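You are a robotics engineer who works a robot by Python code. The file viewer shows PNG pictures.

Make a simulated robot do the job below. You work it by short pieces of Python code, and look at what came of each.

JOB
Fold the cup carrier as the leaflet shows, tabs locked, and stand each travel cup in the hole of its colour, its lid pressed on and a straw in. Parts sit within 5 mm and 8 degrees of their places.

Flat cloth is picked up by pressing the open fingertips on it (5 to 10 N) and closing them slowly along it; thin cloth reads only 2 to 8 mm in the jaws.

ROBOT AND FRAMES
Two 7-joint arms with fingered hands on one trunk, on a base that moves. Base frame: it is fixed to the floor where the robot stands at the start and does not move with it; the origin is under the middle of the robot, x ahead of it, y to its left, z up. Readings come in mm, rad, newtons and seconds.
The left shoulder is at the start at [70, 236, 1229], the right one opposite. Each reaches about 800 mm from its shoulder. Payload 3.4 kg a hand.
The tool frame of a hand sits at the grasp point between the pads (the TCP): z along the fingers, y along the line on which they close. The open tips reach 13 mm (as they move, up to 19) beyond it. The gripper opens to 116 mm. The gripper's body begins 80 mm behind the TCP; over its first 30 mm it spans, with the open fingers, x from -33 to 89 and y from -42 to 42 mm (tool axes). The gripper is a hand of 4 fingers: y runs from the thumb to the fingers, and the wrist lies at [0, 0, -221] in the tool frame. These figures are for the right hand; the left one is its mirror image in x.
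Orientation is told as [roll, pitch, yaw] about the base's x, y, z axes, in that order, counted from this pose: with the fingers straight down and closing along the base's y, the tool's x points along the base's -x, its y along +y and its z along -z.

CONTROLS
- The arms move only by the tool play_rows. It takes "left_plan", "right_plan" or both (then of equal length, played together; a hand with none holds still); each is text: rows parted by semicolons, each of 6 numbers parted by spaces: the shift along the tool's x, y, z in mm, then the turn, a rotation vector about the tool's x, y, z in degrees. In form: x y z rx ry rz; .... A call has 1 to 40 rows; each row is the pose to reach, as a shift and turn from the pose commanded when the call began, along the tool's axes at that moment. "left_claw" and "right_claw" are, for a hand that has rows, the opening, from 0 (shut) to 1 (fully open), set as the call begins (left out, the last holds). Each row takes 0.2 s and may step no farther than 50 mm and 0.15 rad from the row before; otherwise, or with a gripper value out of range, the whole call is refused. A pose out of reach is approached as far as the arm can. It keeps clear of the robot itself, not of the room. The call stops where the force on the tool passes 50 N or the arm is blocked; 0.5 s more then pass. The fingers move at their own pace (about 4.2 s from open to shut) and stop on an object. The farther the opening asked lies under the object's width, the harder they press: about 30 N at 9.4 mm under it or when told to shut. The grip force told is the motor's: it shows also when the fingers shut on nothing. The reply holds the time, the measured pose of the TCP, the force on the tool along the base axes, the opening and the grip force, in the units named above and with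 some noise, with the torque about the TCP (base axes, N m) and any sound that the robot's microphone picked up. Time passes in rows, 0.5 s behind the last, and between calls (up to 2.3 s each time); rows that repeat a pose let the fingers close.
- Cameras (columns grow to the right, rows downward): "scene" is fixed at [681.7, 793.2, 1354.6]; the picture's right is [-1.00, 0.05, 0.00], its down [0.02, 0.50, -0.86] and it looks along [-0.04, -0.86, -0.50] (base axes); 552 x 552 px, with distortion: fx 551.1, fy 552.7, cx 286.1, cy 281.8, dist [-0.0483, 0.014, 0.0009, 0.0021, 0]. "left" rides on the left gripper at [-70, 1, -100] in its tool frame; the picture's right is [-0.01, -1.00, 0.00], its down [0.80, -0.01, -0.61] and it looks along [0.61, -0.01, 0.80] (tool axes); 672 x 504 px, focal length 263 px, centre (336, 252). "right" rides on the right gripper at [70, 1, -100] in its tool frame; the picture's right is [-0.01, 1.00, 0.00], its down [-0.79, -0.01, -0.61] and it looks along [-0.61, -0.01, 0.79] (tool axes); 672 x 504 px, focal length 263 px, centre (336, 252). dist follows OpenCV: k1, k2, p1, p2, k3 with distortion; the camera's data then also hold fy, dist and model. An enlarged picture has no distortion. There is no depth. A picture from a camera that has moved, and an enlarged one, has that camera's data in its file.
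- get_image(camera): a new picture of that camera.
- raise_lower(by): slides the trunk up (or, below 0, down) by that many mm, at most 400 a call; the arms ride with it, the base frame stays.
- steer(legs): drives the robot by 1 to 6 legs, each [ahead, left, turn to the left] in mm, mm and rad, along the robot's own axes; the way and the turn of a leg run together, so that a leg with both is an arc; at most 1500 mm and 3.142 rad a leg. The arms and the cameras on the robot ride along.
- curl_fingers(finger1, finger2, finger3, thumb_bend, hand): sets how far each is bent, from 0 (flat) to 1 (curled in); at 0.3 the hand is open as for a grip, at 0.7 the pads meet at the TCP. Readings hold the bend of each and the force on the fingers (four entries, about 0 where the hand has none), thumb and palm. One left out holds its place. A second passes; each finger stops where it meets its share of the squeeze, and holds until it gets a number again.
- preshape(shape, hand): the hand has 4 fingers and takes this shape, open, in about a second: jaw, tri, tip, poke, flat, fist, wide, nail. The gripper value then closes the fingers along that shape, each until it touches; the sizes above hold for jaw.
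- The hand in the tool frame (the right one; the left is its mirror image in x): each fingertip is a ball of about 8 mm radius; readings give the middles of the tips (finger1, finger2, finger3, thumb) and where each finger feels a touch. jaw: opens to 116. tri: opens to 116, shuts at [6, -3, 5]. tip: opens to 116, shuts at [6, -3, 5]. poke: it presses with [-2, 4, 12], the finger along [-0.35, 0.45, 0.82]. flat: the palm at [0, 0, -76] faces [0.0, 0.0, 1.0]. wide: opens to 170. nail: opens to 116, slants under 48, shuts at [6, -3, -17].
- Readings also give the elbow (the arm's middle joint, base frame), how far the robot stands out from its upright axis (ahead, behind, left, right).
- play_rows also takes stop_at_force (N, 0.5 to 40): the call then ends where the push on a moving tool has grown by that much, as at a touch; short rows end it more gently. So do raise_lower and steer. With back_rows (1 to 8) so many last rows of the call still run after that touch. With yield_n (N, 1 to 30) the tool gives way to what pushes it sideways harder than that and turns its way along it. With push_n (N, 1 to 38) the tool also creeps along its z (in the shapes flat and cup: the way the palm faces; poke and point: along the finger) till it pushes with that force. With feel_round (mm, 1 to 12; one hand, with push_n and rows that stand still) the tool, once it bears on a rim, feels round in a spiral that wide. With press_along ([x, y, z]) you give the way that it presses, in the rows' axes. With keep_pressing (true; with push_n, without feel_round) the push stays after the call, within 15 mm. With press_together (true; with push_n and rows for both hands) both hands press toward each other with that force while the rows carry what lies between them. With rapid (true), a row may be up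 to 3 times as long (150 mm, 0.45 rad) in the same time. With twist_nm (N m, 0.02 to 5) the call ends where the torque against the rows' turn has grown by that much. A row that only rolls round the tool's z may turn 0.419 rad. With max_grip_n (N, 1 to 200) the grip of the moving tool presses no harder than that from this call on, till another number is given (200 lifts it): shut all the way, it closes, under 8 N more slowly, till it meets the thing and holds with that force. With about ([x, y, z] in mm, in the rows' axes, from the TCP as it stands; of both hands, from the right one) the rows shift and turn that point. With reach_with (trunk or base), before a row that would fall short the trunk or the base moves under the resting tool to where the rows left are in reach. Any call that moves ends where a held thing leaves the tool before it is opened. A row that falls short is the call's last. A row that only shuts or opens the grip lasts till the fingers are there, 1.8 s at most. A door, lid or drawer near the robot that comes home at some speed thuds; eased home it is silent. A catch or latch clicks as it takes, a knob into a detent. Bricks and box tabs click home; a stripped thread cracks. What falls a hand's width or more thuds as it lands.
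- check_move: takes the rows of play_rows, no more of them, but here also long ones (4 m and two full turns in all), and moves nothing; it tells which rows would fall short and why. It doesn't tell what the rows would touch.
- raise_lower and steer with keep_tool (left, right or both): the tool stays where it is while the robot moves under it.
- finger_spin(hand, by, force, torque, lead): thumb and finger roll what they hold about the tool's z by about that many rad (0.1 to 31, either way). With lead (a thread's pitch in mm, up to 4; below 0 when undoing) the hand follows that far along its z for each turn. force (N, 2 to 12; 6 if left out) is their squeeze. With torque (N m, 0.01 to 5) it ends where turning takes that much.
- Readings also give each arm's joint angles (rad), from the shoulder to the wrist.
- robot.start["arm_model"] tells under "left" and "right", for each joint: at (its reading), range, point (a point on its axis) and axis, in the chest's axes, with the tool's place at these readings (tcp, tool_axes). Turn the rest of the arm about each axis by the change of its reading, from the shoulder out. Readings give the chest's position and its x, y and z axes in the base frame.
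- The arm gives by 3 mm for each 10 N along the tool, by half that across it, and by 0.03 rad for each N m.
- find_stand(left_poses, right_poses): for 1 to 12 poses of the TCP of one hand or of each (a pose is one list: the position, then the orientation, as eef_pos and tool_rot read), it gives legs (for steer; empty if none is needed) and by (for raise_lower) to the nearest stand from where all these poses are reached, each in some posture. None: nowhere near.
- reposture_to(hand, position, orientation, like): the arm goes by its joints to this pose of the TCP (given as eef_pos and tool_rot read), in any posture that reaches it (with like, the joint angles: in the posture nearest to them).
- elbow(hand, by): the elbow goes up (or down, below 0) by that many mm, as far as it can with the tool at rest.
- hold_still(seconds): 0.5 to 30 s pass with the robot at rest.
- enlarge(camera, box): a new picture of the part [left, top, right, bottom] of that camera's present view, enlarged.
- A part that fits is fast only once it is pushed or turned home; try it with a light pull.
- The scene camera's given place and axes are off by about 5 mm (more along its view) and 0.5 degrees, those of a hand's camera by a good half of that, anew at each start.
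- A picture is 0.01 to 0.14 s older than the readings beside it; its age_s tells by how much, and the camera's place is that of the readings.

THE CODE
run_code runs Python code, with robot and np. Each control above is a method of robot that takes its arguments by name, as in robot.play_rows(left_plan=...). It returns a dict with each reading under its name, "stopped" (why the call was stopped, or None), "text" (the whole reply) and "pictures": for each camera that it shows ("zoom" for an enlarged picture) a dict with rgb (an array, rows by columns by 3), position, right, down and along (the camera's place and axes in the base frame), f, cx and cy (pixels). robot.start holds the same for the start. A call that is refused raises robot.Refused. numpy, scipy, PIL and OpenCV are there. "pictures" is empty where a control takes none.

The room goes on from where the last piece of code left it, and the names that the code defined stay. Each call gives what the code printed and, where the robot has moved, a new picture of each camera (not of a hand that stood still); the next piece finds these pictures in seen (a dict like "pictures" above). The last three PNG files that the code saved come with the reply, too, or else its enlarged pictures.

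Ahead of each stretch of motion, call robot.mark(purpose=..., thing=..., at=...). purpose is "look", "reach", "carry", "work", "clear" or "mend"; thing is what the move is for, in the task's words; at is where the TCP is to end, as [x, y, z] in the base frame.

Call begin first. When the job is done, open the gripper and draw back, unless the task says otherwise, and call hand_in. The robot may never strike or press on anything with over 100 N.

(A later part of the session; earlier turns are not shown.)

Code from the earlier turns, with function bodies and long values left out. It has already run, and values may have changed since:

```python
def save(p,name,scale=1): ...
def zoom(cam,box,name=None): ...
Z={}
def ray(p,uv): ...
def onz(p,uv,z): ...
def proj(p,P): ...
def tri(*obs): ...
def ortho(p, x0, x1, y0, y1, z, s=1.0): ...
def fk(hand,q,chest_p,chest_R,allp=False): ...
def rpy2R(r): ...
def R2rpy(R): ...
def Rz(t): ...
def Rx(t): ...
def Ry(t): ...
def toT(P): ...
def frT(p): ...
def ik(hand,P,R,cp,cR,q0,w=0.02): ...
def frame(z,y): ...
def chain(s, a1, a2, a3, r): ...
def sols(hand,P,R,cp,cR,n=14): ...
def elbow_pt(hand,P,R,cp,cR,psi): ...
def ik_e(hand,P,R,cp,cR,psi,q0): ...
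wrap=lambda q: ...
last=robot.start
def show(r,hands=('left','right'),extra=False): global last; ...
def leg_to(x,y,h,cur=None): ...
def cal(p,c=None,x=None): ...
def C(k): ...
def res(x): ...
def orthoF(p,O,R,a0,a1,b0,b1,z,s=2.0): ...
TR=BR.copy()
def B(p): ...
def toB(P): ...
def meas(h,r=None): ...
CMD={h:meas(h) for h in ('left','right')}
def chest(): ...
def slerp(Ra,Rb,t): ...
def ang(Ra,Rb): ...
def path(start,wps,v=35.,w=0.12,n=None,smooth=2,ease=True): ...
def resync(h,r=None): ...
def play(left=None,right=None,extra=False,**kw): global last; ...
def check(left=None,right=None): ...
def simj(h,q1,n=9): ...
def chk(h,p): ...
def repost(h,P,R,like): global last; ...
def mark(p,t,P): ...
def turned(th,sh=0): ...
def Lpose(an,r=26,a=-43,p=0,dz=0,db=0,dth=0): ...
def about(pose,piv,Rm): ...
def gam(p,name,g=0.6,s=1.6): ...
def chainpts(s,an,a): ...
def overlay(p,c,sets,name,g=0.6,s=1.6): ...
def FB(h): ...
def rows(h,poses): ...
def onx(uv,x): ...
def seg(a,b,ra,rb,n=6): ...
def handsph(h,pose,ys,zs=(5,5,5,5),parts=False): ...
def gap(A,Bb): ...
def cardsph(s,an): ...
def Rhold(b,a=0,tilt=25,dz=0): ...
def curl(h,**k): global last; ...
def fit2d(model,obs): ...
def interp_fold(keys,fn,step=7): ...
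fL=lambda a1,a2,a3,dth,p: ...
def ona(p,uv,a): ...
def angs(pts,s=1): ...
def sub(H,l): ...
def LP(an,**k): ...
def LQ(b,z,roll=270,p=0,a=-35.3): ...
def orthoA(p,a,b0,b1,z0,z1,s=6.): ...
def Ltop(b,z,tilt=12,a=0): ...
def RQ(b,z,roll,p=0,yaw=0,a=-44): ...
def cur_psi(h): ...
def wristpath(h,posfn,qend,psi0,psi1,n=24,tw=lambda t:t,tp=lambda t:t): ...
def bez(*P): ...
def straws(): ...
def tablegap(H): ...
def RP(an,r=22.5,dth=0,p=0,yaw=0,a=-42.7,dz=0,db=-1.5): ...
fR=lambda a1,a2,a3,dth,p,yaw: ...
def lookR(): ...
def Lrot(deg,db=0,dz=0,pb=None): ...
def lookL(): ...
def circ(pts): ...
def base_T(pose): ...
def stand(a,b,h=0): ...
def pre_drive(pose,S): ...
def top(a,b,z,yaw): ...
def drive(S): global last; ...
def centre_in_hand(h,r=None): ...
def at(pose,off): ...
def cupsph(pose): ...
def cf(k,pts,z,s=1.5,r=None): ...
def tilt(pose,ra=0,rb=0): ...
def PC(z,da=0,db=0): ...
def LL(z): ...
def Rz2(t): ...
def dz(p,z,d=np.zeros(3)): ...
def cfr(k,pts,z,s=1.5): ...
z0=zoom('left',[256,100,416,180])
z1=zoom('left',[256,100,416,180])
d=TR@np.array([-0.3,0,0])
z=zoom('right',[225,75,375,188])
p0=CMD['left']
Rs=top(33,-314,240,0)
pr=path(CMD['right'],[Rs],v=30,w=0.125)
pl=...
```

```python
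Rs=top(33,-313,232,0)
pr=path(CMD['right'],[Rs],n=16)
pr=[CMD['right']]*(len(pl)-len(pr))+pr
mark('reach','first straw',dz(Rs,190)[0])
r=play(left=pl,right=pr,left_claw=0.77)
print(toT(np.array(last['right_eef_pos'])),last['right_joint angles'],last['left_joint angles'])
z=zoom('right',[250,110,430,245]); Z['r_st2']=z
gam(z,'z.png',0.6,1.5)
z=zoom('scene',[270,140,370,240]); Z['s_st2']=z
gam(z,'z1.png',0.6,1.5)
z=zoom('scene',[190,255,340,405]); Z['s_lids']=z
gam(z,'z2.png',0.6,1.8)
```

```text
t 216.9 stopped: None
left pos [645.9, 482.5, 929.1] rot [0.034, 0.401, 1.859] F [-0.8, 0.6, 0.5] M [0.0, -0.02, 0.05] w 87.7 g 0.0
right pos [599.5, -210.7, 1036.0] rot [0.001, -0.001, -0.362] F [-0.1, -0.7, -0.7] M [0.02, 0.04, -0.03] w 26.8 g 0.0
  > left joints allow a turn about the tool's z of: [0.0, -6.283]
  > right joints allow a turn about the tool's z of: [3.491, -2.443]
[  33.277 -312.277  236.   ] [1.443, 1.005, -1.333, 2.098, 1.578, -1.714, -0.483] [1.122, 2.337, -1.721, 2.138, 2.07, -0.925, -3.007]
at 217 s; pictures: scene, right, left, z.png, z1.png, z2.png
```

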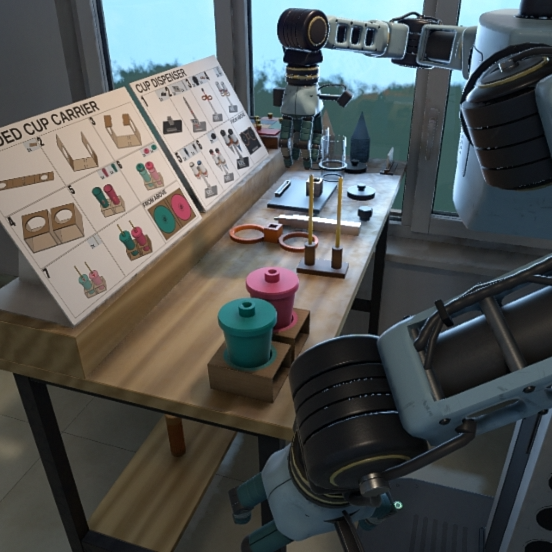

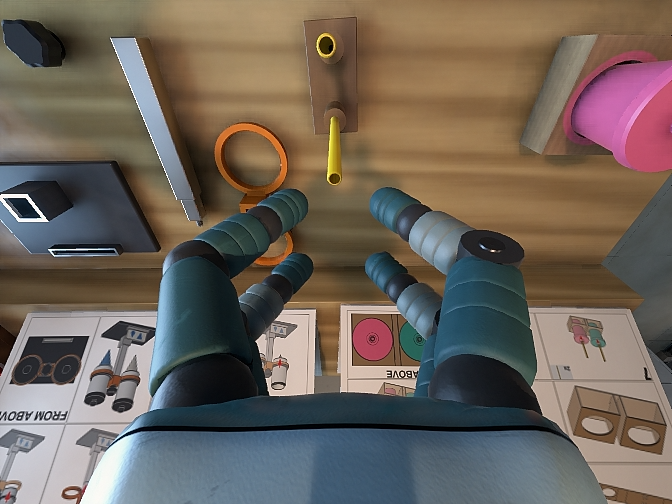

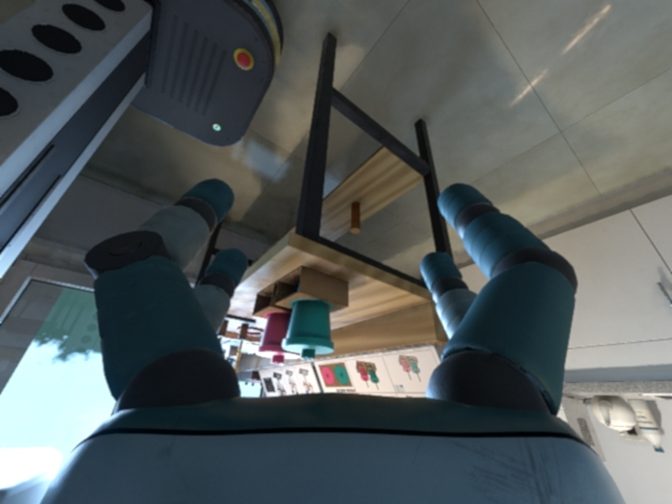

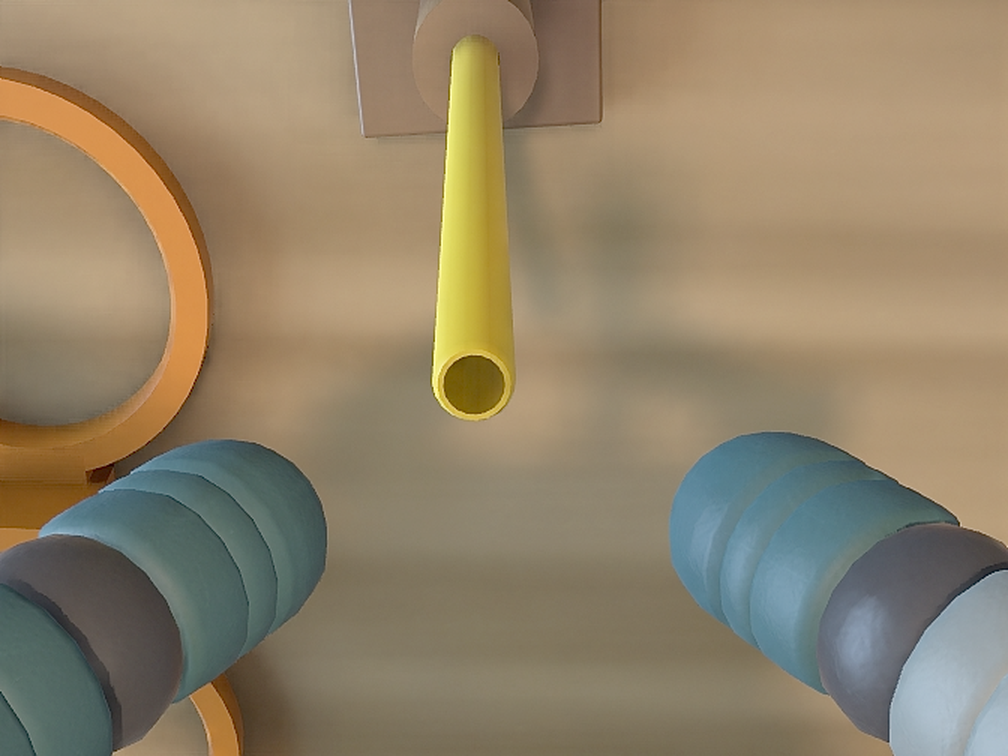

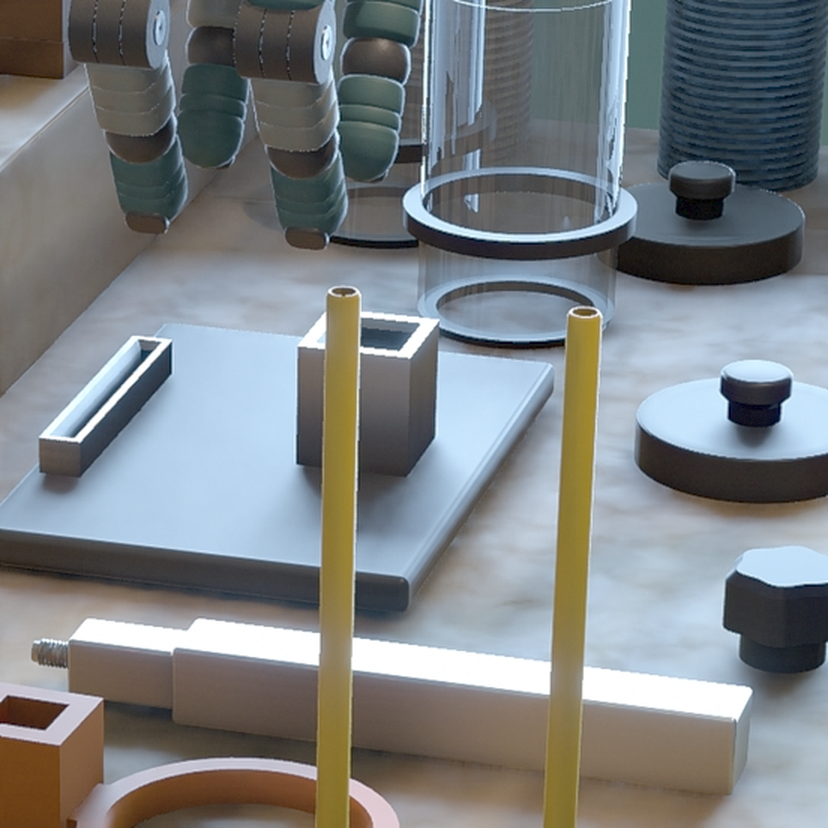

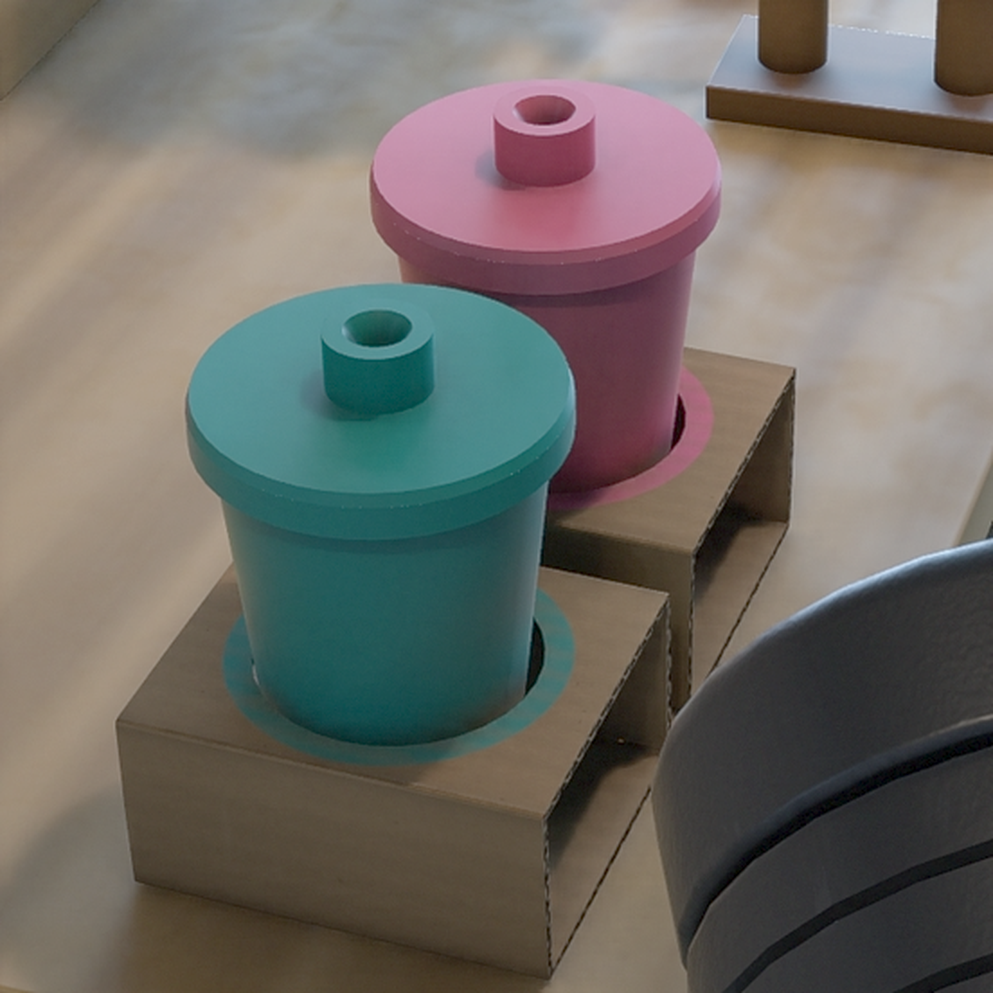

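```python
cam=np.array(Z['r_st2']['position']); print('cam',toT(cam), last['right_fingertips'])
zt=cam[2]-105
f1=toT(onz(C('r_st2'),np.array((238,530))/1.5,zt)); f2=toT(onz(C('r_st2'),np.array((760,522))/1.5,zt)); print('tips',f1,f2,(f1+f2)/2)
print('top',[np.round(toT(onz(C('r_st2'),np.array((473,384))/1.5,zz)),1) for zz in (997,999.5,1002)])
print('socket',np.round(toT(onz(C('r_st2'),np.array((476,60))/1.5,850)),1))
t=tri((C('r_st1'),np.array((149,654))/1.5),(C('r_st2'),np.array((473,384))/1.5)); print(toT(t[0]),t[1])
# scene: a of the tips and straw on planes of known b
def onb(k,uv,b,s=1.5):
    p=C(k); o=np.array(p['position']); q=onz(p,np.array(uv)/s,0.)
    o=toT(o);q=toT(q); return np.round(o+(q-o)*(b-o[1])/(q[1]-o[1]),1)
print('scene straw',onb('s_st2',(344,292),-313),'near tip',onb('s_st2',(313,213),-312.5+22),'far tip',onb('s_st2',(367,148),-312.5-22),'straw1',onb('s_st2',(585,313),-315.5))
```

```text
cam [ -36.078 -310.489  333.   ] [[18.4, 21.7, 5.4], [-18.9, 22.3, 4.6], [-18.9, -21.9, 4.4], [19.1, -22.4, 4.9]]
tips [  17.23  -331.363  228.   ] [  16.983 -289.64   228.   ] [  17.107 -310.502  228.   ]
top [array([  17.7, -312.6,  197. ]), array([  16.7, -312.5,  199.5]), array([  15.7, -312.5,  202. ])]
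socket [  17.4 -312.    50. ]
[  12.43 -312.66  207.19] [1.1, 1.1]
scene straw [  15.  -313.   198.8] near tip [  16.5 -290.5  224.4] far tip [  16.1 -334.5  225.8] straw1 [ -40.6 -315.5  199. ]
at 217 s; pictures: none, as the robot has not moved
```

```python
p0=CMD['right']; d=TR@np.array([-0.9,-1.9,0])
r=play(right=[dz(p0,z,d) for z in (224,208,196,191)],right_claw=0.17)
z=zoom('right',[270,150,410,255]); Z['r_st3']=z
gam(z,'z.png',0.6,1.5)
z=zoom('scene',[270,140,362,232]); Z['s_st3']=z
gam(z,'z1.png',0.6,1.5)
print(toT(np.array(last['right_eef_pos'])),last['right_fingertips'])
```

```text
t 218.0 stopped: None
left pos [646.2, 482.0, 929.0] rot [0.034, 0.401, 1.859] F [0.1, -0.2, 1.0] M [-0.02, 0.01, 0.01] w 87.7 g 0.0
right pos [597.5, -212.8, 992.8] rot [0.001, 0.001, -0.362] F [0.4, -0.2, 0.0] M [-0.03, 0.0, 0.06] w 18.8 g 0.0
  > right joints allow a turn about the tool's z of: [3.491, -2.443]
[  32.153 -314.95   192.8  ] [[19.4, 17.8, 4.4], [-19.4, 17.3, 4.4], [-18.9, -17.2, 5.2], [18.7, -18.6, 5.3]]
at 218 s; pictures: scene, right, z.png, z1.png
```

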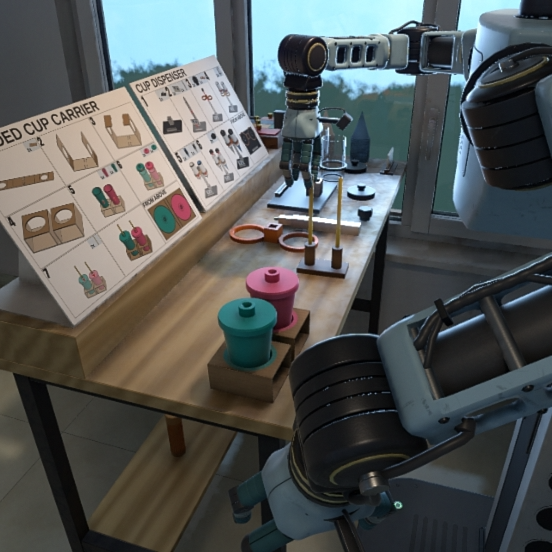

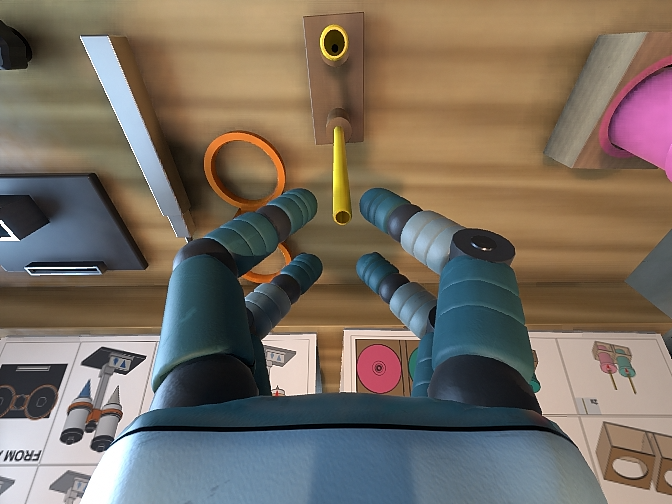

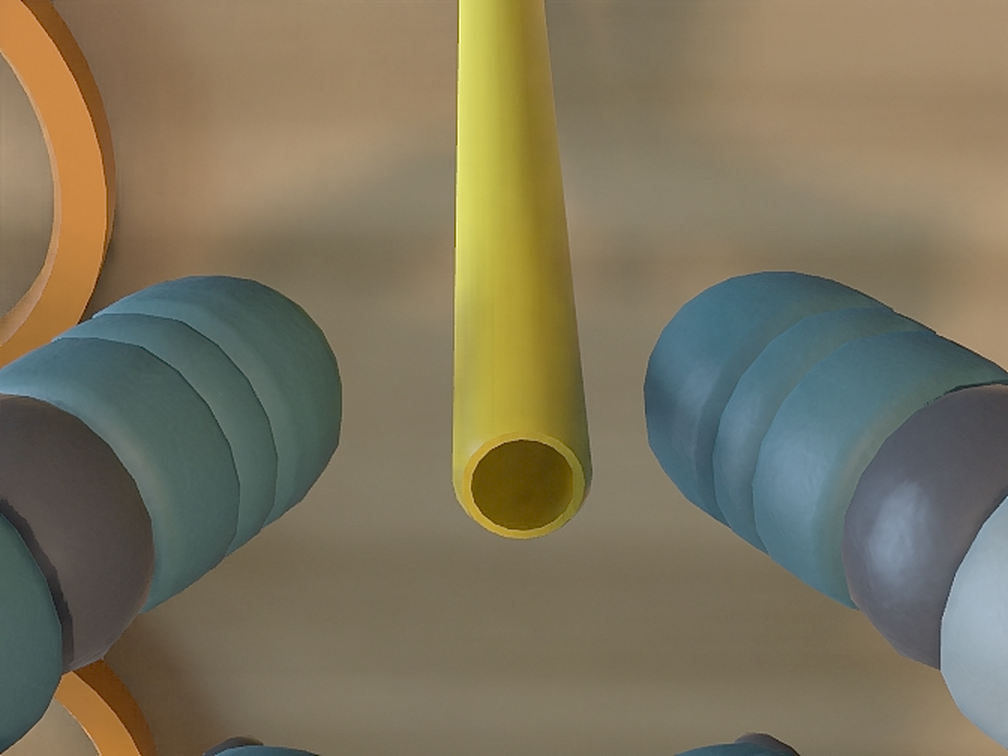

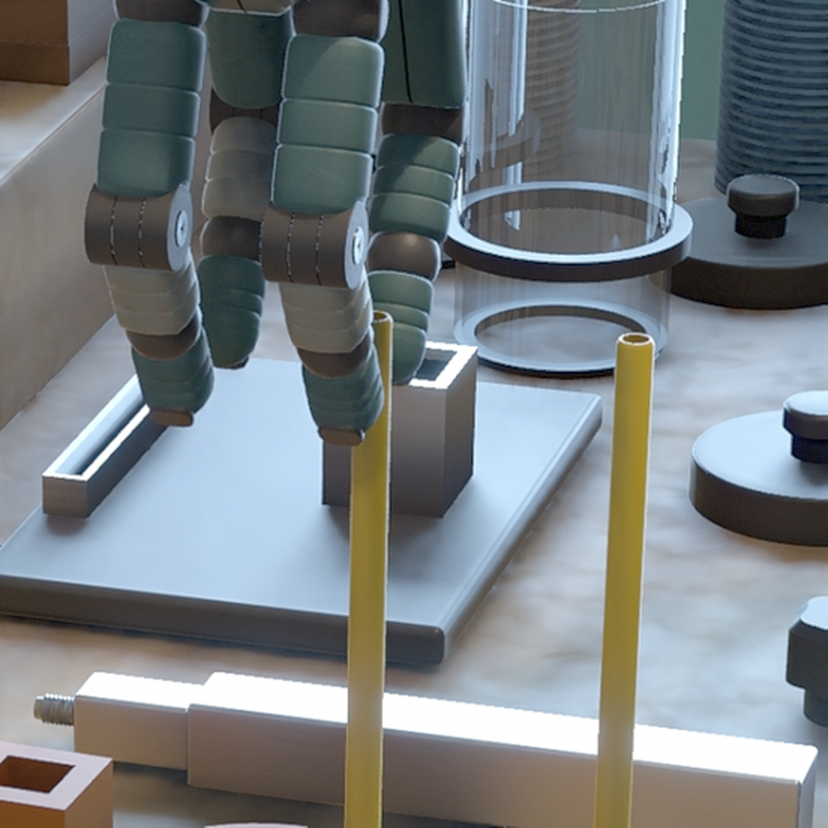

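```python
p0=CMD['right']; d=TR@np.array([-0.4,1.2,0])
p1=dz(p0,189,d)
r=play(right=[p1]*6,right_claw=0.0,max_grip_n=6)
z=zoom('right',[270,100,410,255]); Z['r_st4']=z
gam(z,'z.png',0.6,1.5)
z=zoom('scene',[260,160,380,280]); Z['s_st4']=z
gam(z,'z1.png',0.6,1.5)
print(toT(np.array(last['right_eef_pos'])),last['right_fingertips'],last['right_finger forces'])
```

```text
t 219.6 stopped: None
left pos [646.2, 482.0, 928.9] rot [0.034, 0.401, 1.859] F [-1.0, 0.5, 0.3] M [0.02, -0.02, 0.03] w 87.7 g 0.0
right pos [599.0, -211.8, 991.7] rot [0.001, -0.001, -0.362] F [0.0, 1.0, 0.6] M [-0.01, 0.02, -0.02] w 0.8 g 5.9
  > left_mean force: [0.02, 0.24, 0.33]
  > right_mean force: [0.14, -0.07, 0.51]
  > right_touch: [[20.2, 5.5, 3.8], -, -, [19.7, -2.7, 5.1]]
  > right joints allow a turn about the tool's z of: [3.491, -2.443]
[  33.2   -313.482  191.7  ] [[19.5, 9.9, 5.3], [-18.5, 5.4, 3.7], [-19.3, -5.8, 3.7], [19.0, -7.7, 4.1]] [6.8, 0.1, 0.1, 0.1, 6.7, 0.0]
at 220 s; pictures: scene, right, z.png, z1.png
```

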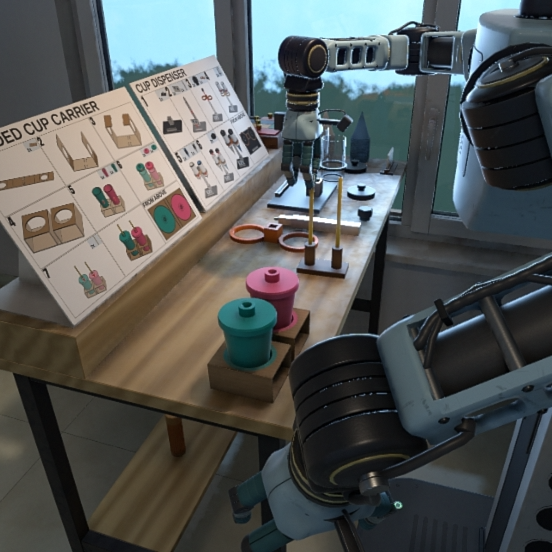

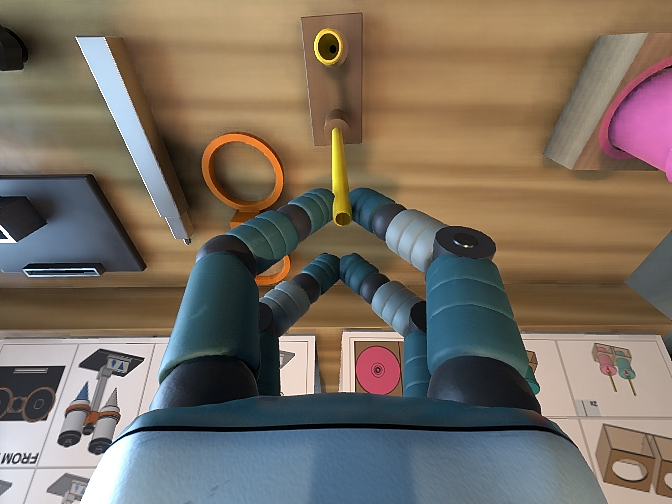

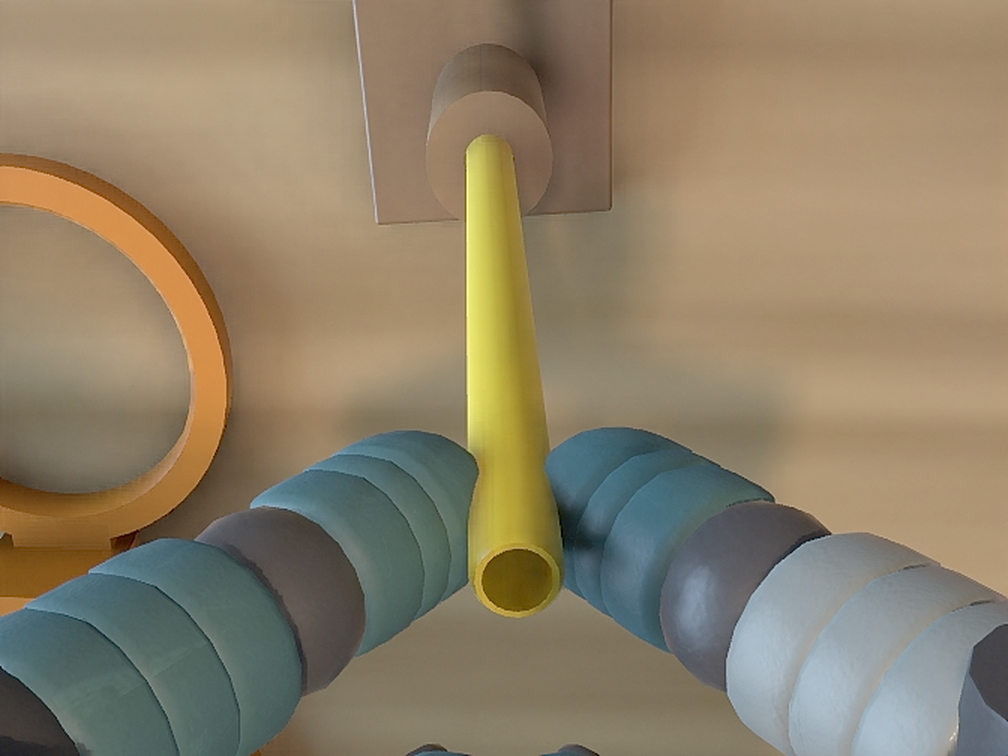

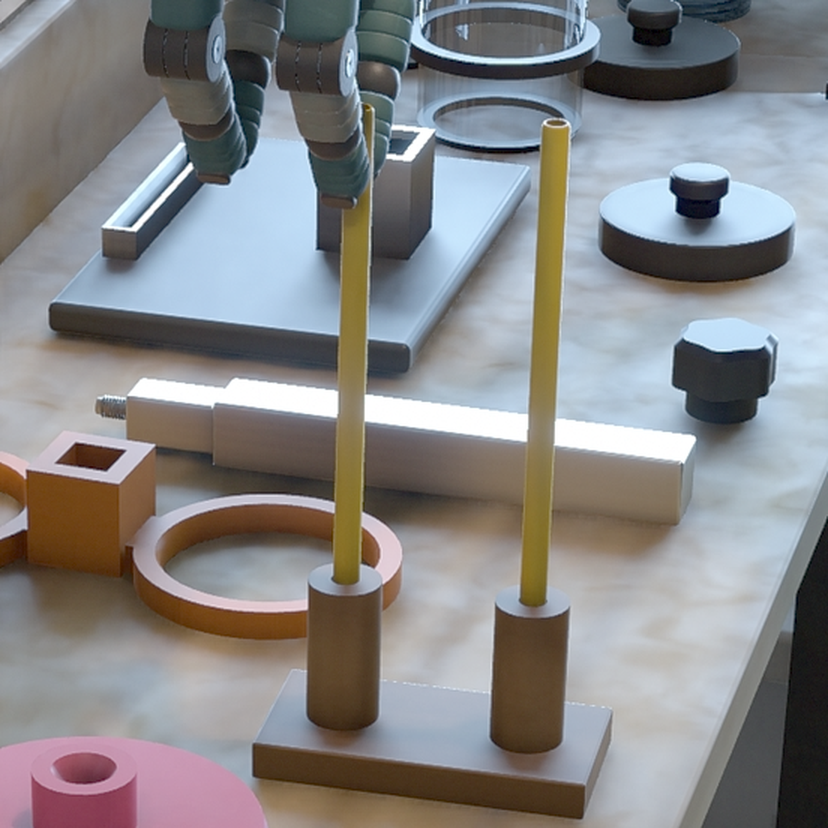

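```python
p0=CMD['right']
mark('carry','first straw to the teal cup',top(22,53,330,0)[0])
r=play(right=[dz(p0,z) for z in (193,200,209,219,229,239,248)])
z=zoom('right',[270,90,410,245]); Z['r_st5']=z
gam(z,'z.png',0.6,1.5)
z=zoom('scene',[260,160,380,280]); Z['s_st5']=z
gam(z,'z1.png',0.6,1.5)
print(toT(np.array(last['right_eef_pos'])),last['right_fingertips'],last['right_finger forces'])
```

```text
t 221.6 stopped: None
left pos [646.2, 482.0, 928.9] rot [0.034, 0.401, 1.859] F [-0.2, 0.8, 0.1] M [0.02, 0.01, 0.03] w 87.7 g 0.1
right pos [598.7, -209.0, 1048.7] rot [0.001, -0.001, -0.362] F [-0.1, 0.3, 0.3] M [0.02, 0.0, 0.01] w 0.7 g 6.1
  > right_touch: [[19.7, 5.1, 5.0], -, -, [20.2, -3.1, 4.9]]
  > right joints allow a turn about the tool's z of: [3.491, -2.443]
[  31.925 -310.971  248.7  ] [[19.5, 9.9, 5.3], [-18.5, 5.4, 3.7], [-19.3, -5.8, 3.7], [19.3, -7.9, 5.0]] [6.7, 0.1, 0.0, 0.1, 6.5, 0.0]
at 222 s; pictures: scene, right, z.png, z1.png
```

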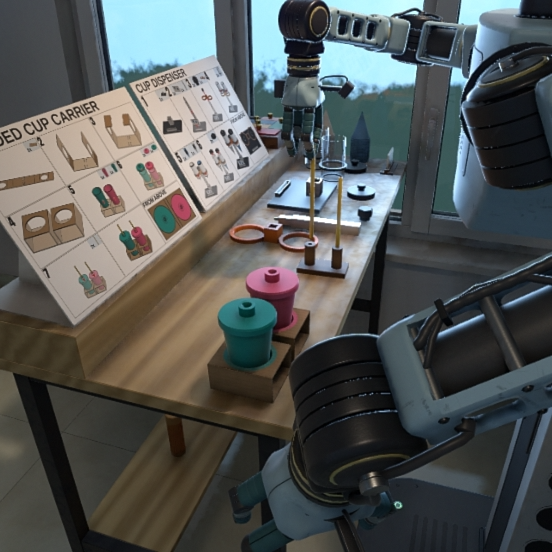

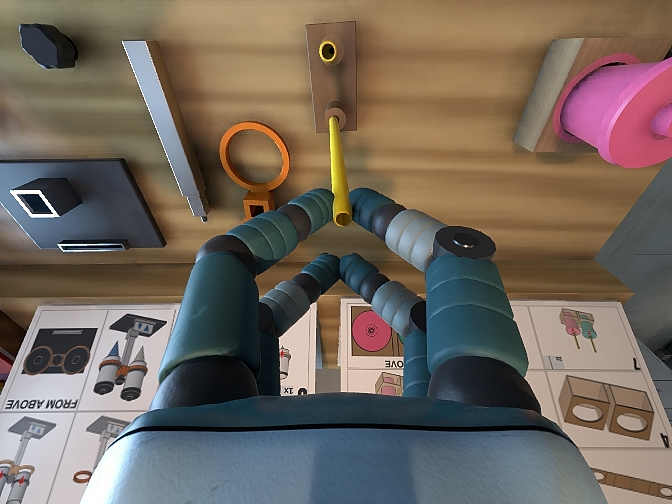

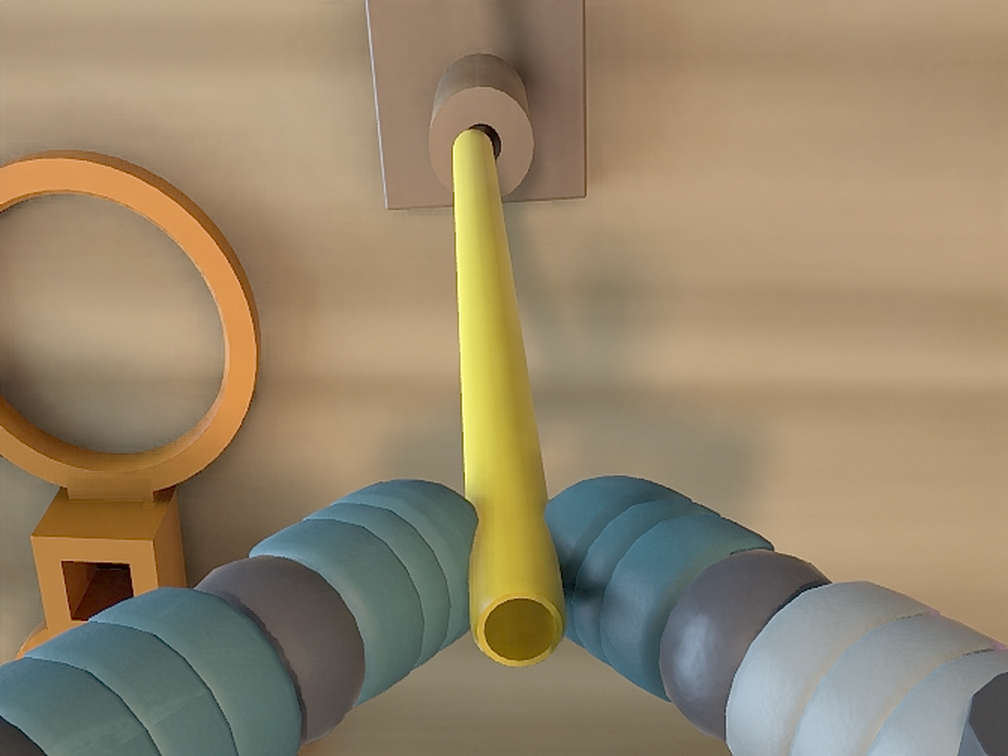

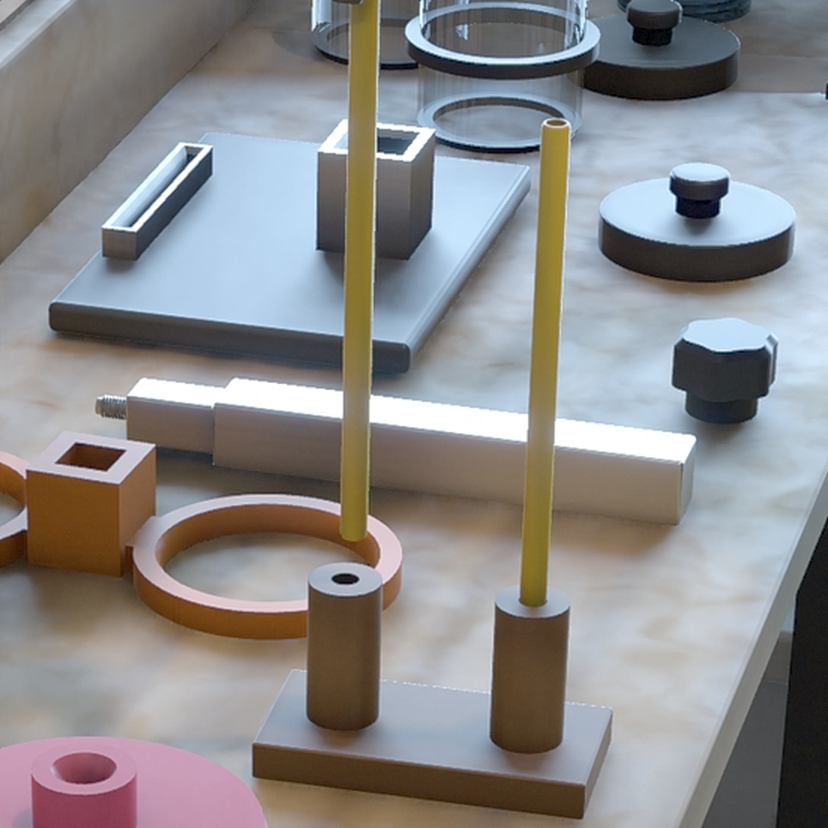

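```python
t=tri((C('r_st5'),np.array((473,149))/1.5),(C('s_st5'),np.array((354,537))/1.5)); print('tip',toT(t[0]),t[1], toT(CMD['right'][0]), toT(np.array(Z['r_st5']['position'])))
print('tip scene',onb('s_st5',(354,537),-314),'socket scene',onb('s_st5',(345,578),-312.5))
print('teal boss',[np.round(toT(onz(C('s_lids'),np.array((377,328))/1.8,zz)),1) for zz in (934,936)])
print('pink boss',[np.round(toT(onz(C('s_lids'),np.array((545,109))/1.8,zz)),1) for zz in (934,936)])
p0=CMD['right']
Ht=top(3.3+20,53+1,330,0)
pr=path(p0,[top(32,-290,300,0),top(28,-150,343,0),top(24,10,343,0),Ht],v=30)
print(len(pr),chk('right',pr+path(Ht,[dz(Ht,188)],n=8)))
print([tuple(np.round(toT(p[0])).astype(int).tolist()) for p in pr])
```

```text
tip [  13.403 -313.149   68.752] [0.9, 0.9] [  31.7 -313.7  248. ] [ -38.081 -310.286  348.   ]
tip scene [  12.7 -314.    68.2] socket scene [  14.7 -312.5   55.4]
teal boss [array([  7.2,  51. , 134. ]), array([  6. ,  53.9, 136. ])]
pink boss [array([  4.1, -49.3, 134. ]), array([  2.9, -46. , 136. ])]
15 every row is in reach
[(32, -308, 261), (32, -292, 286), (31, -268, 303), (31, -241, 315), (30, -213, 324), (29, -184, 331), (28, -155, 337), (27, -125, 341), (27, -96, 343), (26, -66, 343), (25, -37, 343), (24, -7, 342), (24, 23, 338), (23, 44, 333), (23, 54, 330)]
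at 222 s; pictures: scene
```

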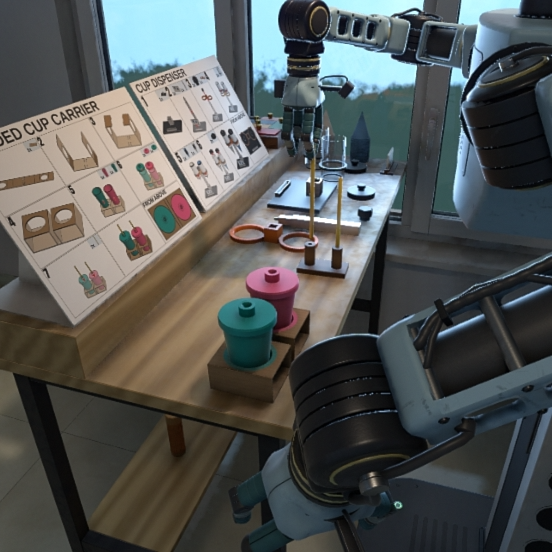

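```python
Ht=top(24.5,53,327,0)
pr=path(p0,[top(32,-290,298,0),top(28,-150,340,0),top(25,10,340,0),Ht],v=30)
r=play(right=pr)
def views(tag,sbox):
    z=zoom('right',[280,75,392,159]); Z['r_'+tag]=z
    gam(z,'z.png',0.6,1.5)
    z=zoom('scene',sbox); Z['s_'+tag]=z
    gam(z,'z1.png',0.6,1.5)
    z=zoom('left',[240,315,352,399]); Z['l_'+tag]=z
    gam(z,'z2.png',0.6,1.5)
    print(toT(np.array(last['right_eef_pos'])),toT(CMD['right'][0]),last['right_fingertips'],last['right_finger forces'],last['right_joint angles'])
views('t1',[205,245,297,337])
```

```text
t 225.9 stopped: None
left pos [646.2, 482.4, 928.8] rot [0.034, 0.401, 1.859] F [-0.4, -0.3, 0.3] M [0.0, 0.0, -0.01] w 87.7 g 0.1
right pos [722.0, 133.9, 1127.5] rot [-0.002, -0.002, -0.362] F [0.6, 0.8, -0.3] M [-0.01, 0.02, 0.05] w 0.7 g 6.1
  > right_touch: [[20.3, 4.8, 6.0], -, -, [20.0, -2.9, 4.4]]
  > right joints allow a turn about the tool's z of: [3.142, -2.793]
[ 25.423  53.365 327.5  ] [ 24.5  53.  327. ] [[19.5, 9.9, 5.3], [-18.5, 5.4, 3.7], [-19.3, -5.8, 3.7], [19.3, -7.9, 5.0]] [6.4, 0.0, 0.0, 0.0, 6.4, 0.1] [1.826, -0.319, -1.438, 1.023, 1.749, -1.738, -0.194]
at 226 s; pictures: scene, right, z.png, z1.png, z2.png
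```

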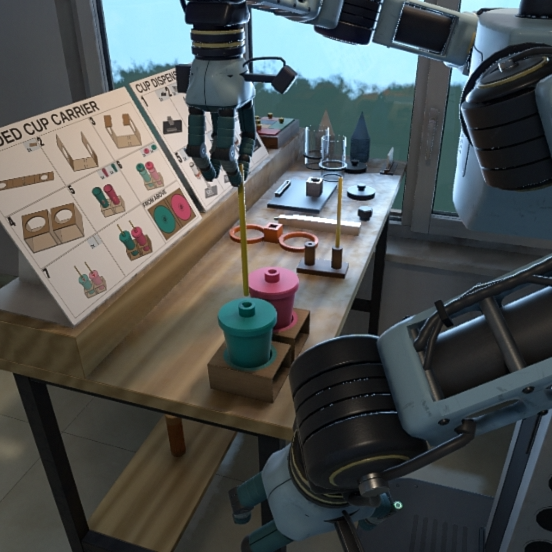

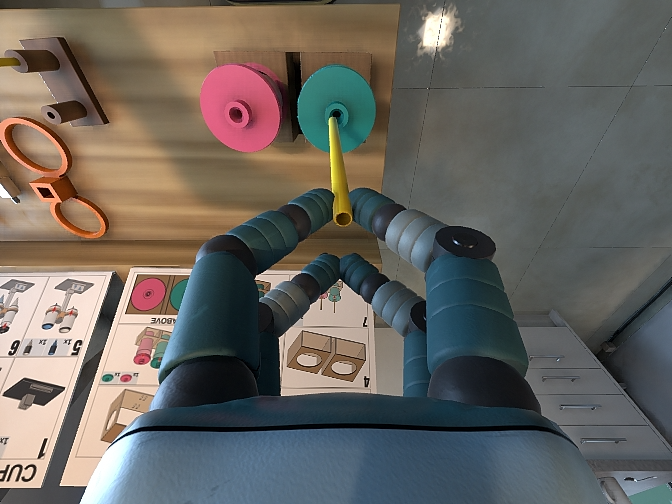

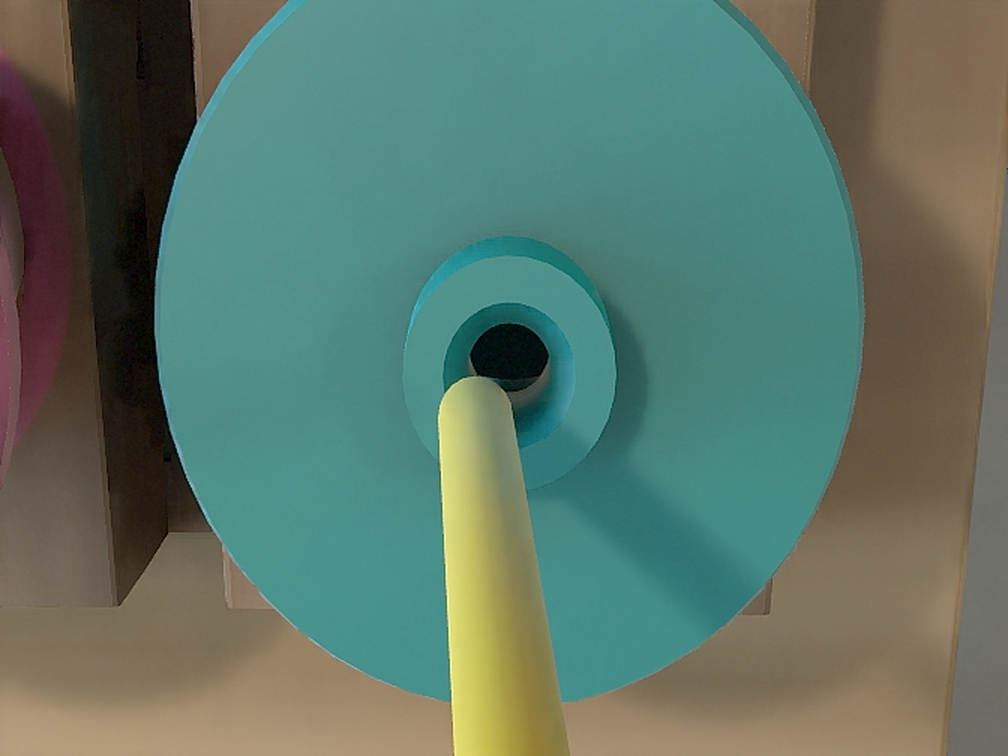

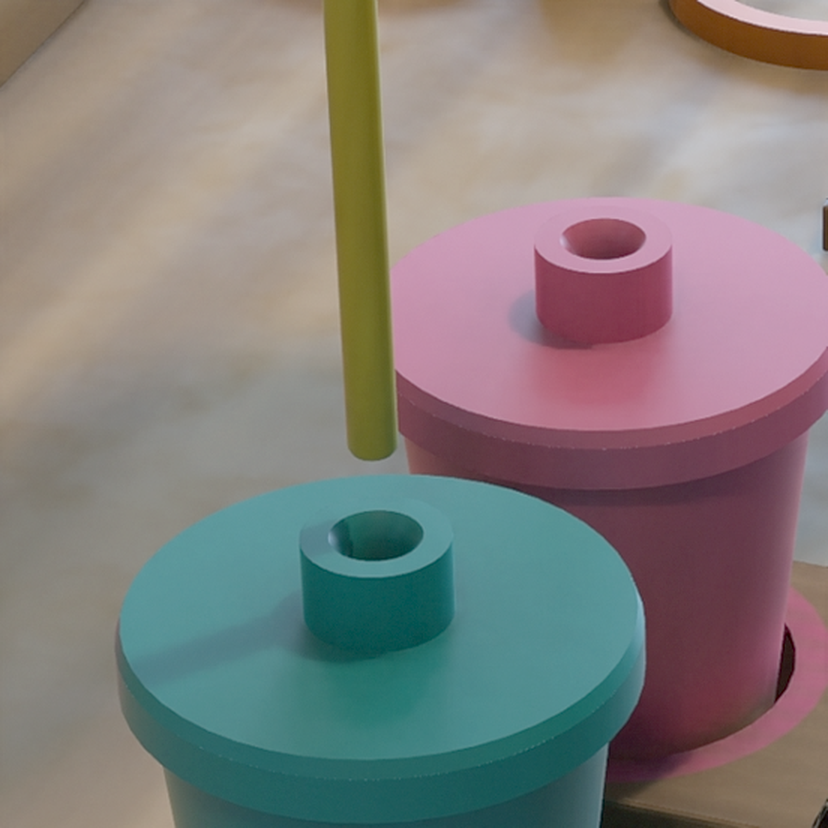

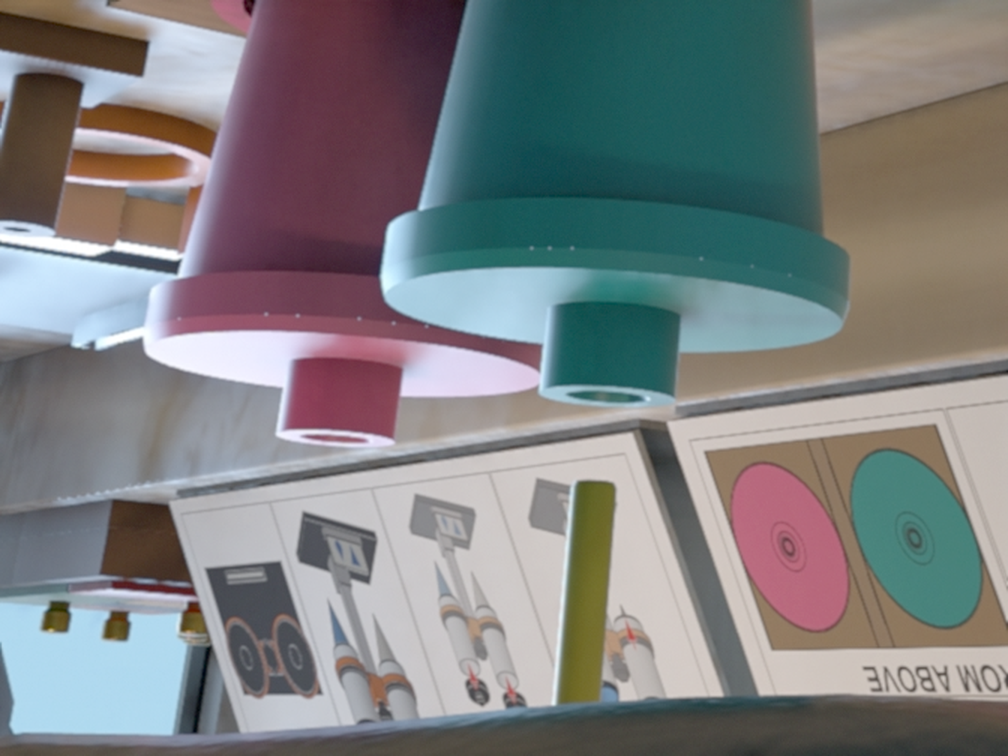

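```python
def rel(tag,tipuv,bossuv):
    ks=['r_'+tag,'s_'+tag,'l_'+tag]
    a=tri(*[(C(k),np.array(u)/1.5) for k,u in zip(ks,tipuv) if u is not None])
    b=tri(*[(C(k),np.array(u)/1.5) for k,u,v in zip(ks,bossuv,tipuv) if v is not None])
    print('tip',np.round(toT(a[0]),1),a[1],'boss',np.round(toT(b[0]),1),b[1],'d',np.round(toT(b[0])-toT(a[0]),2))
    return toT(b[0])-toT(a[0])
dd=rel('t1',[(476,416),(372,449),(594,484)],[(509,377),(376,536),(608,396)])
rel('t1',[(476,416),(372,449),None],[(509,377),(376,536),(608,396)])
rel('t1',[(476,416),None,(594,484)],[(509,377),(376,536),(608,396)])
cz=np.array(Z['r_t1']['position'])[2]
print('straw top',toT(onz(cal(seen['right'],'r'),np.array((343.5,219.5)),cz-91.5)),'tip',toT(onz(C('r_t1'),np.array((476,416))/1.5,cz-279.5)))
print(onb('s_t1',(351,5),52),onb('s_t1',(372,449),50))
```

```text
tip [  6.5  48.7 148.5] [1.9, 1.5, 3.4] boss [  5.3  52.3 134.7] [1.9, 1.3, 3.1] d [ -1.21   3.54 -13.82]
tip [  7.8  49.8 148.9] [0.1, 0.1] boss [  6.4  53.4 135.5] [0.2, 0.2] d [ -1.41   3.56 -13.43]
tip [  5.6  48.6 148.6] [2.6, 2.6] boss [  4.6  52.2 134.6] [2.5, 2.5] d [ -1.09   3.66 -14.03]
straw top [  8.264  55.84  334.9  ] tip [  8.279  49.838 146.9  ]
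[  7.1  52.  226.3] [  7.6  50.  149. ]
at 226 s; pictures: none, as the robot has not moved
```

```python
p0=CMD['right']
pt=tilt(p0,1.4,0)
tipo=np.array([19.5,-3,179.5])
mv=TR.T@(pt[1]@tipo-p0[1]@tipo); print(mv)
d=TR@(np.array([-1.2,3.6,0])-np.r_[mv[:2],0])
mark('work','push the first straw into the teal lid',dz(pt,186,d)[0])
r=play(right=[dz(pt,z,d) for z in (326,323,319,315,311,307,303,299,295,291)],stop_at_force=2.5)
views('t2',[205,245,297,337])
```

```text
[ 0.     4.386 -0.02 ]
t 228.4 stopped: None
left pos [646.2, 482.4, 928.8] rot [0.034, 0.401, 1.859] F [-0.1, 1.0, -0.1] M [0.01, 0.0, -0.01] w 87.7 g 0.1
right pos [721.0, 131.5, 1092.3] rot [0.023, -0.003, -0.366] F [0.6, 0.9, -0.2] M [0.02, 0.0, 0.0] w 0.7 g 6.0
  > right_touch: [[20.0, 5.3, 5.0], -, -, [19.6, -2.7, 4.9]]
  > right joints allow a turn about the tool's z of: [3.142, -2.793]
[ 25.341  50.766 292.3  ] [ 23.3    52.214 291.   ] [[19.5, 9.9, 5.3], [-18.5, 5.4, 3.7], [-19.3, -5.8, 3.7], [19.3, -7.9, 5.0]] [6.5, 0.0, 0.0, 0.0, 6.3, 0.0] [1.766, -0.265, -1.496, 1.129, 1.733, -1.648, -0.157]
at 228 s; pictures: scene, right, z.png, z1.png, z2.png
```

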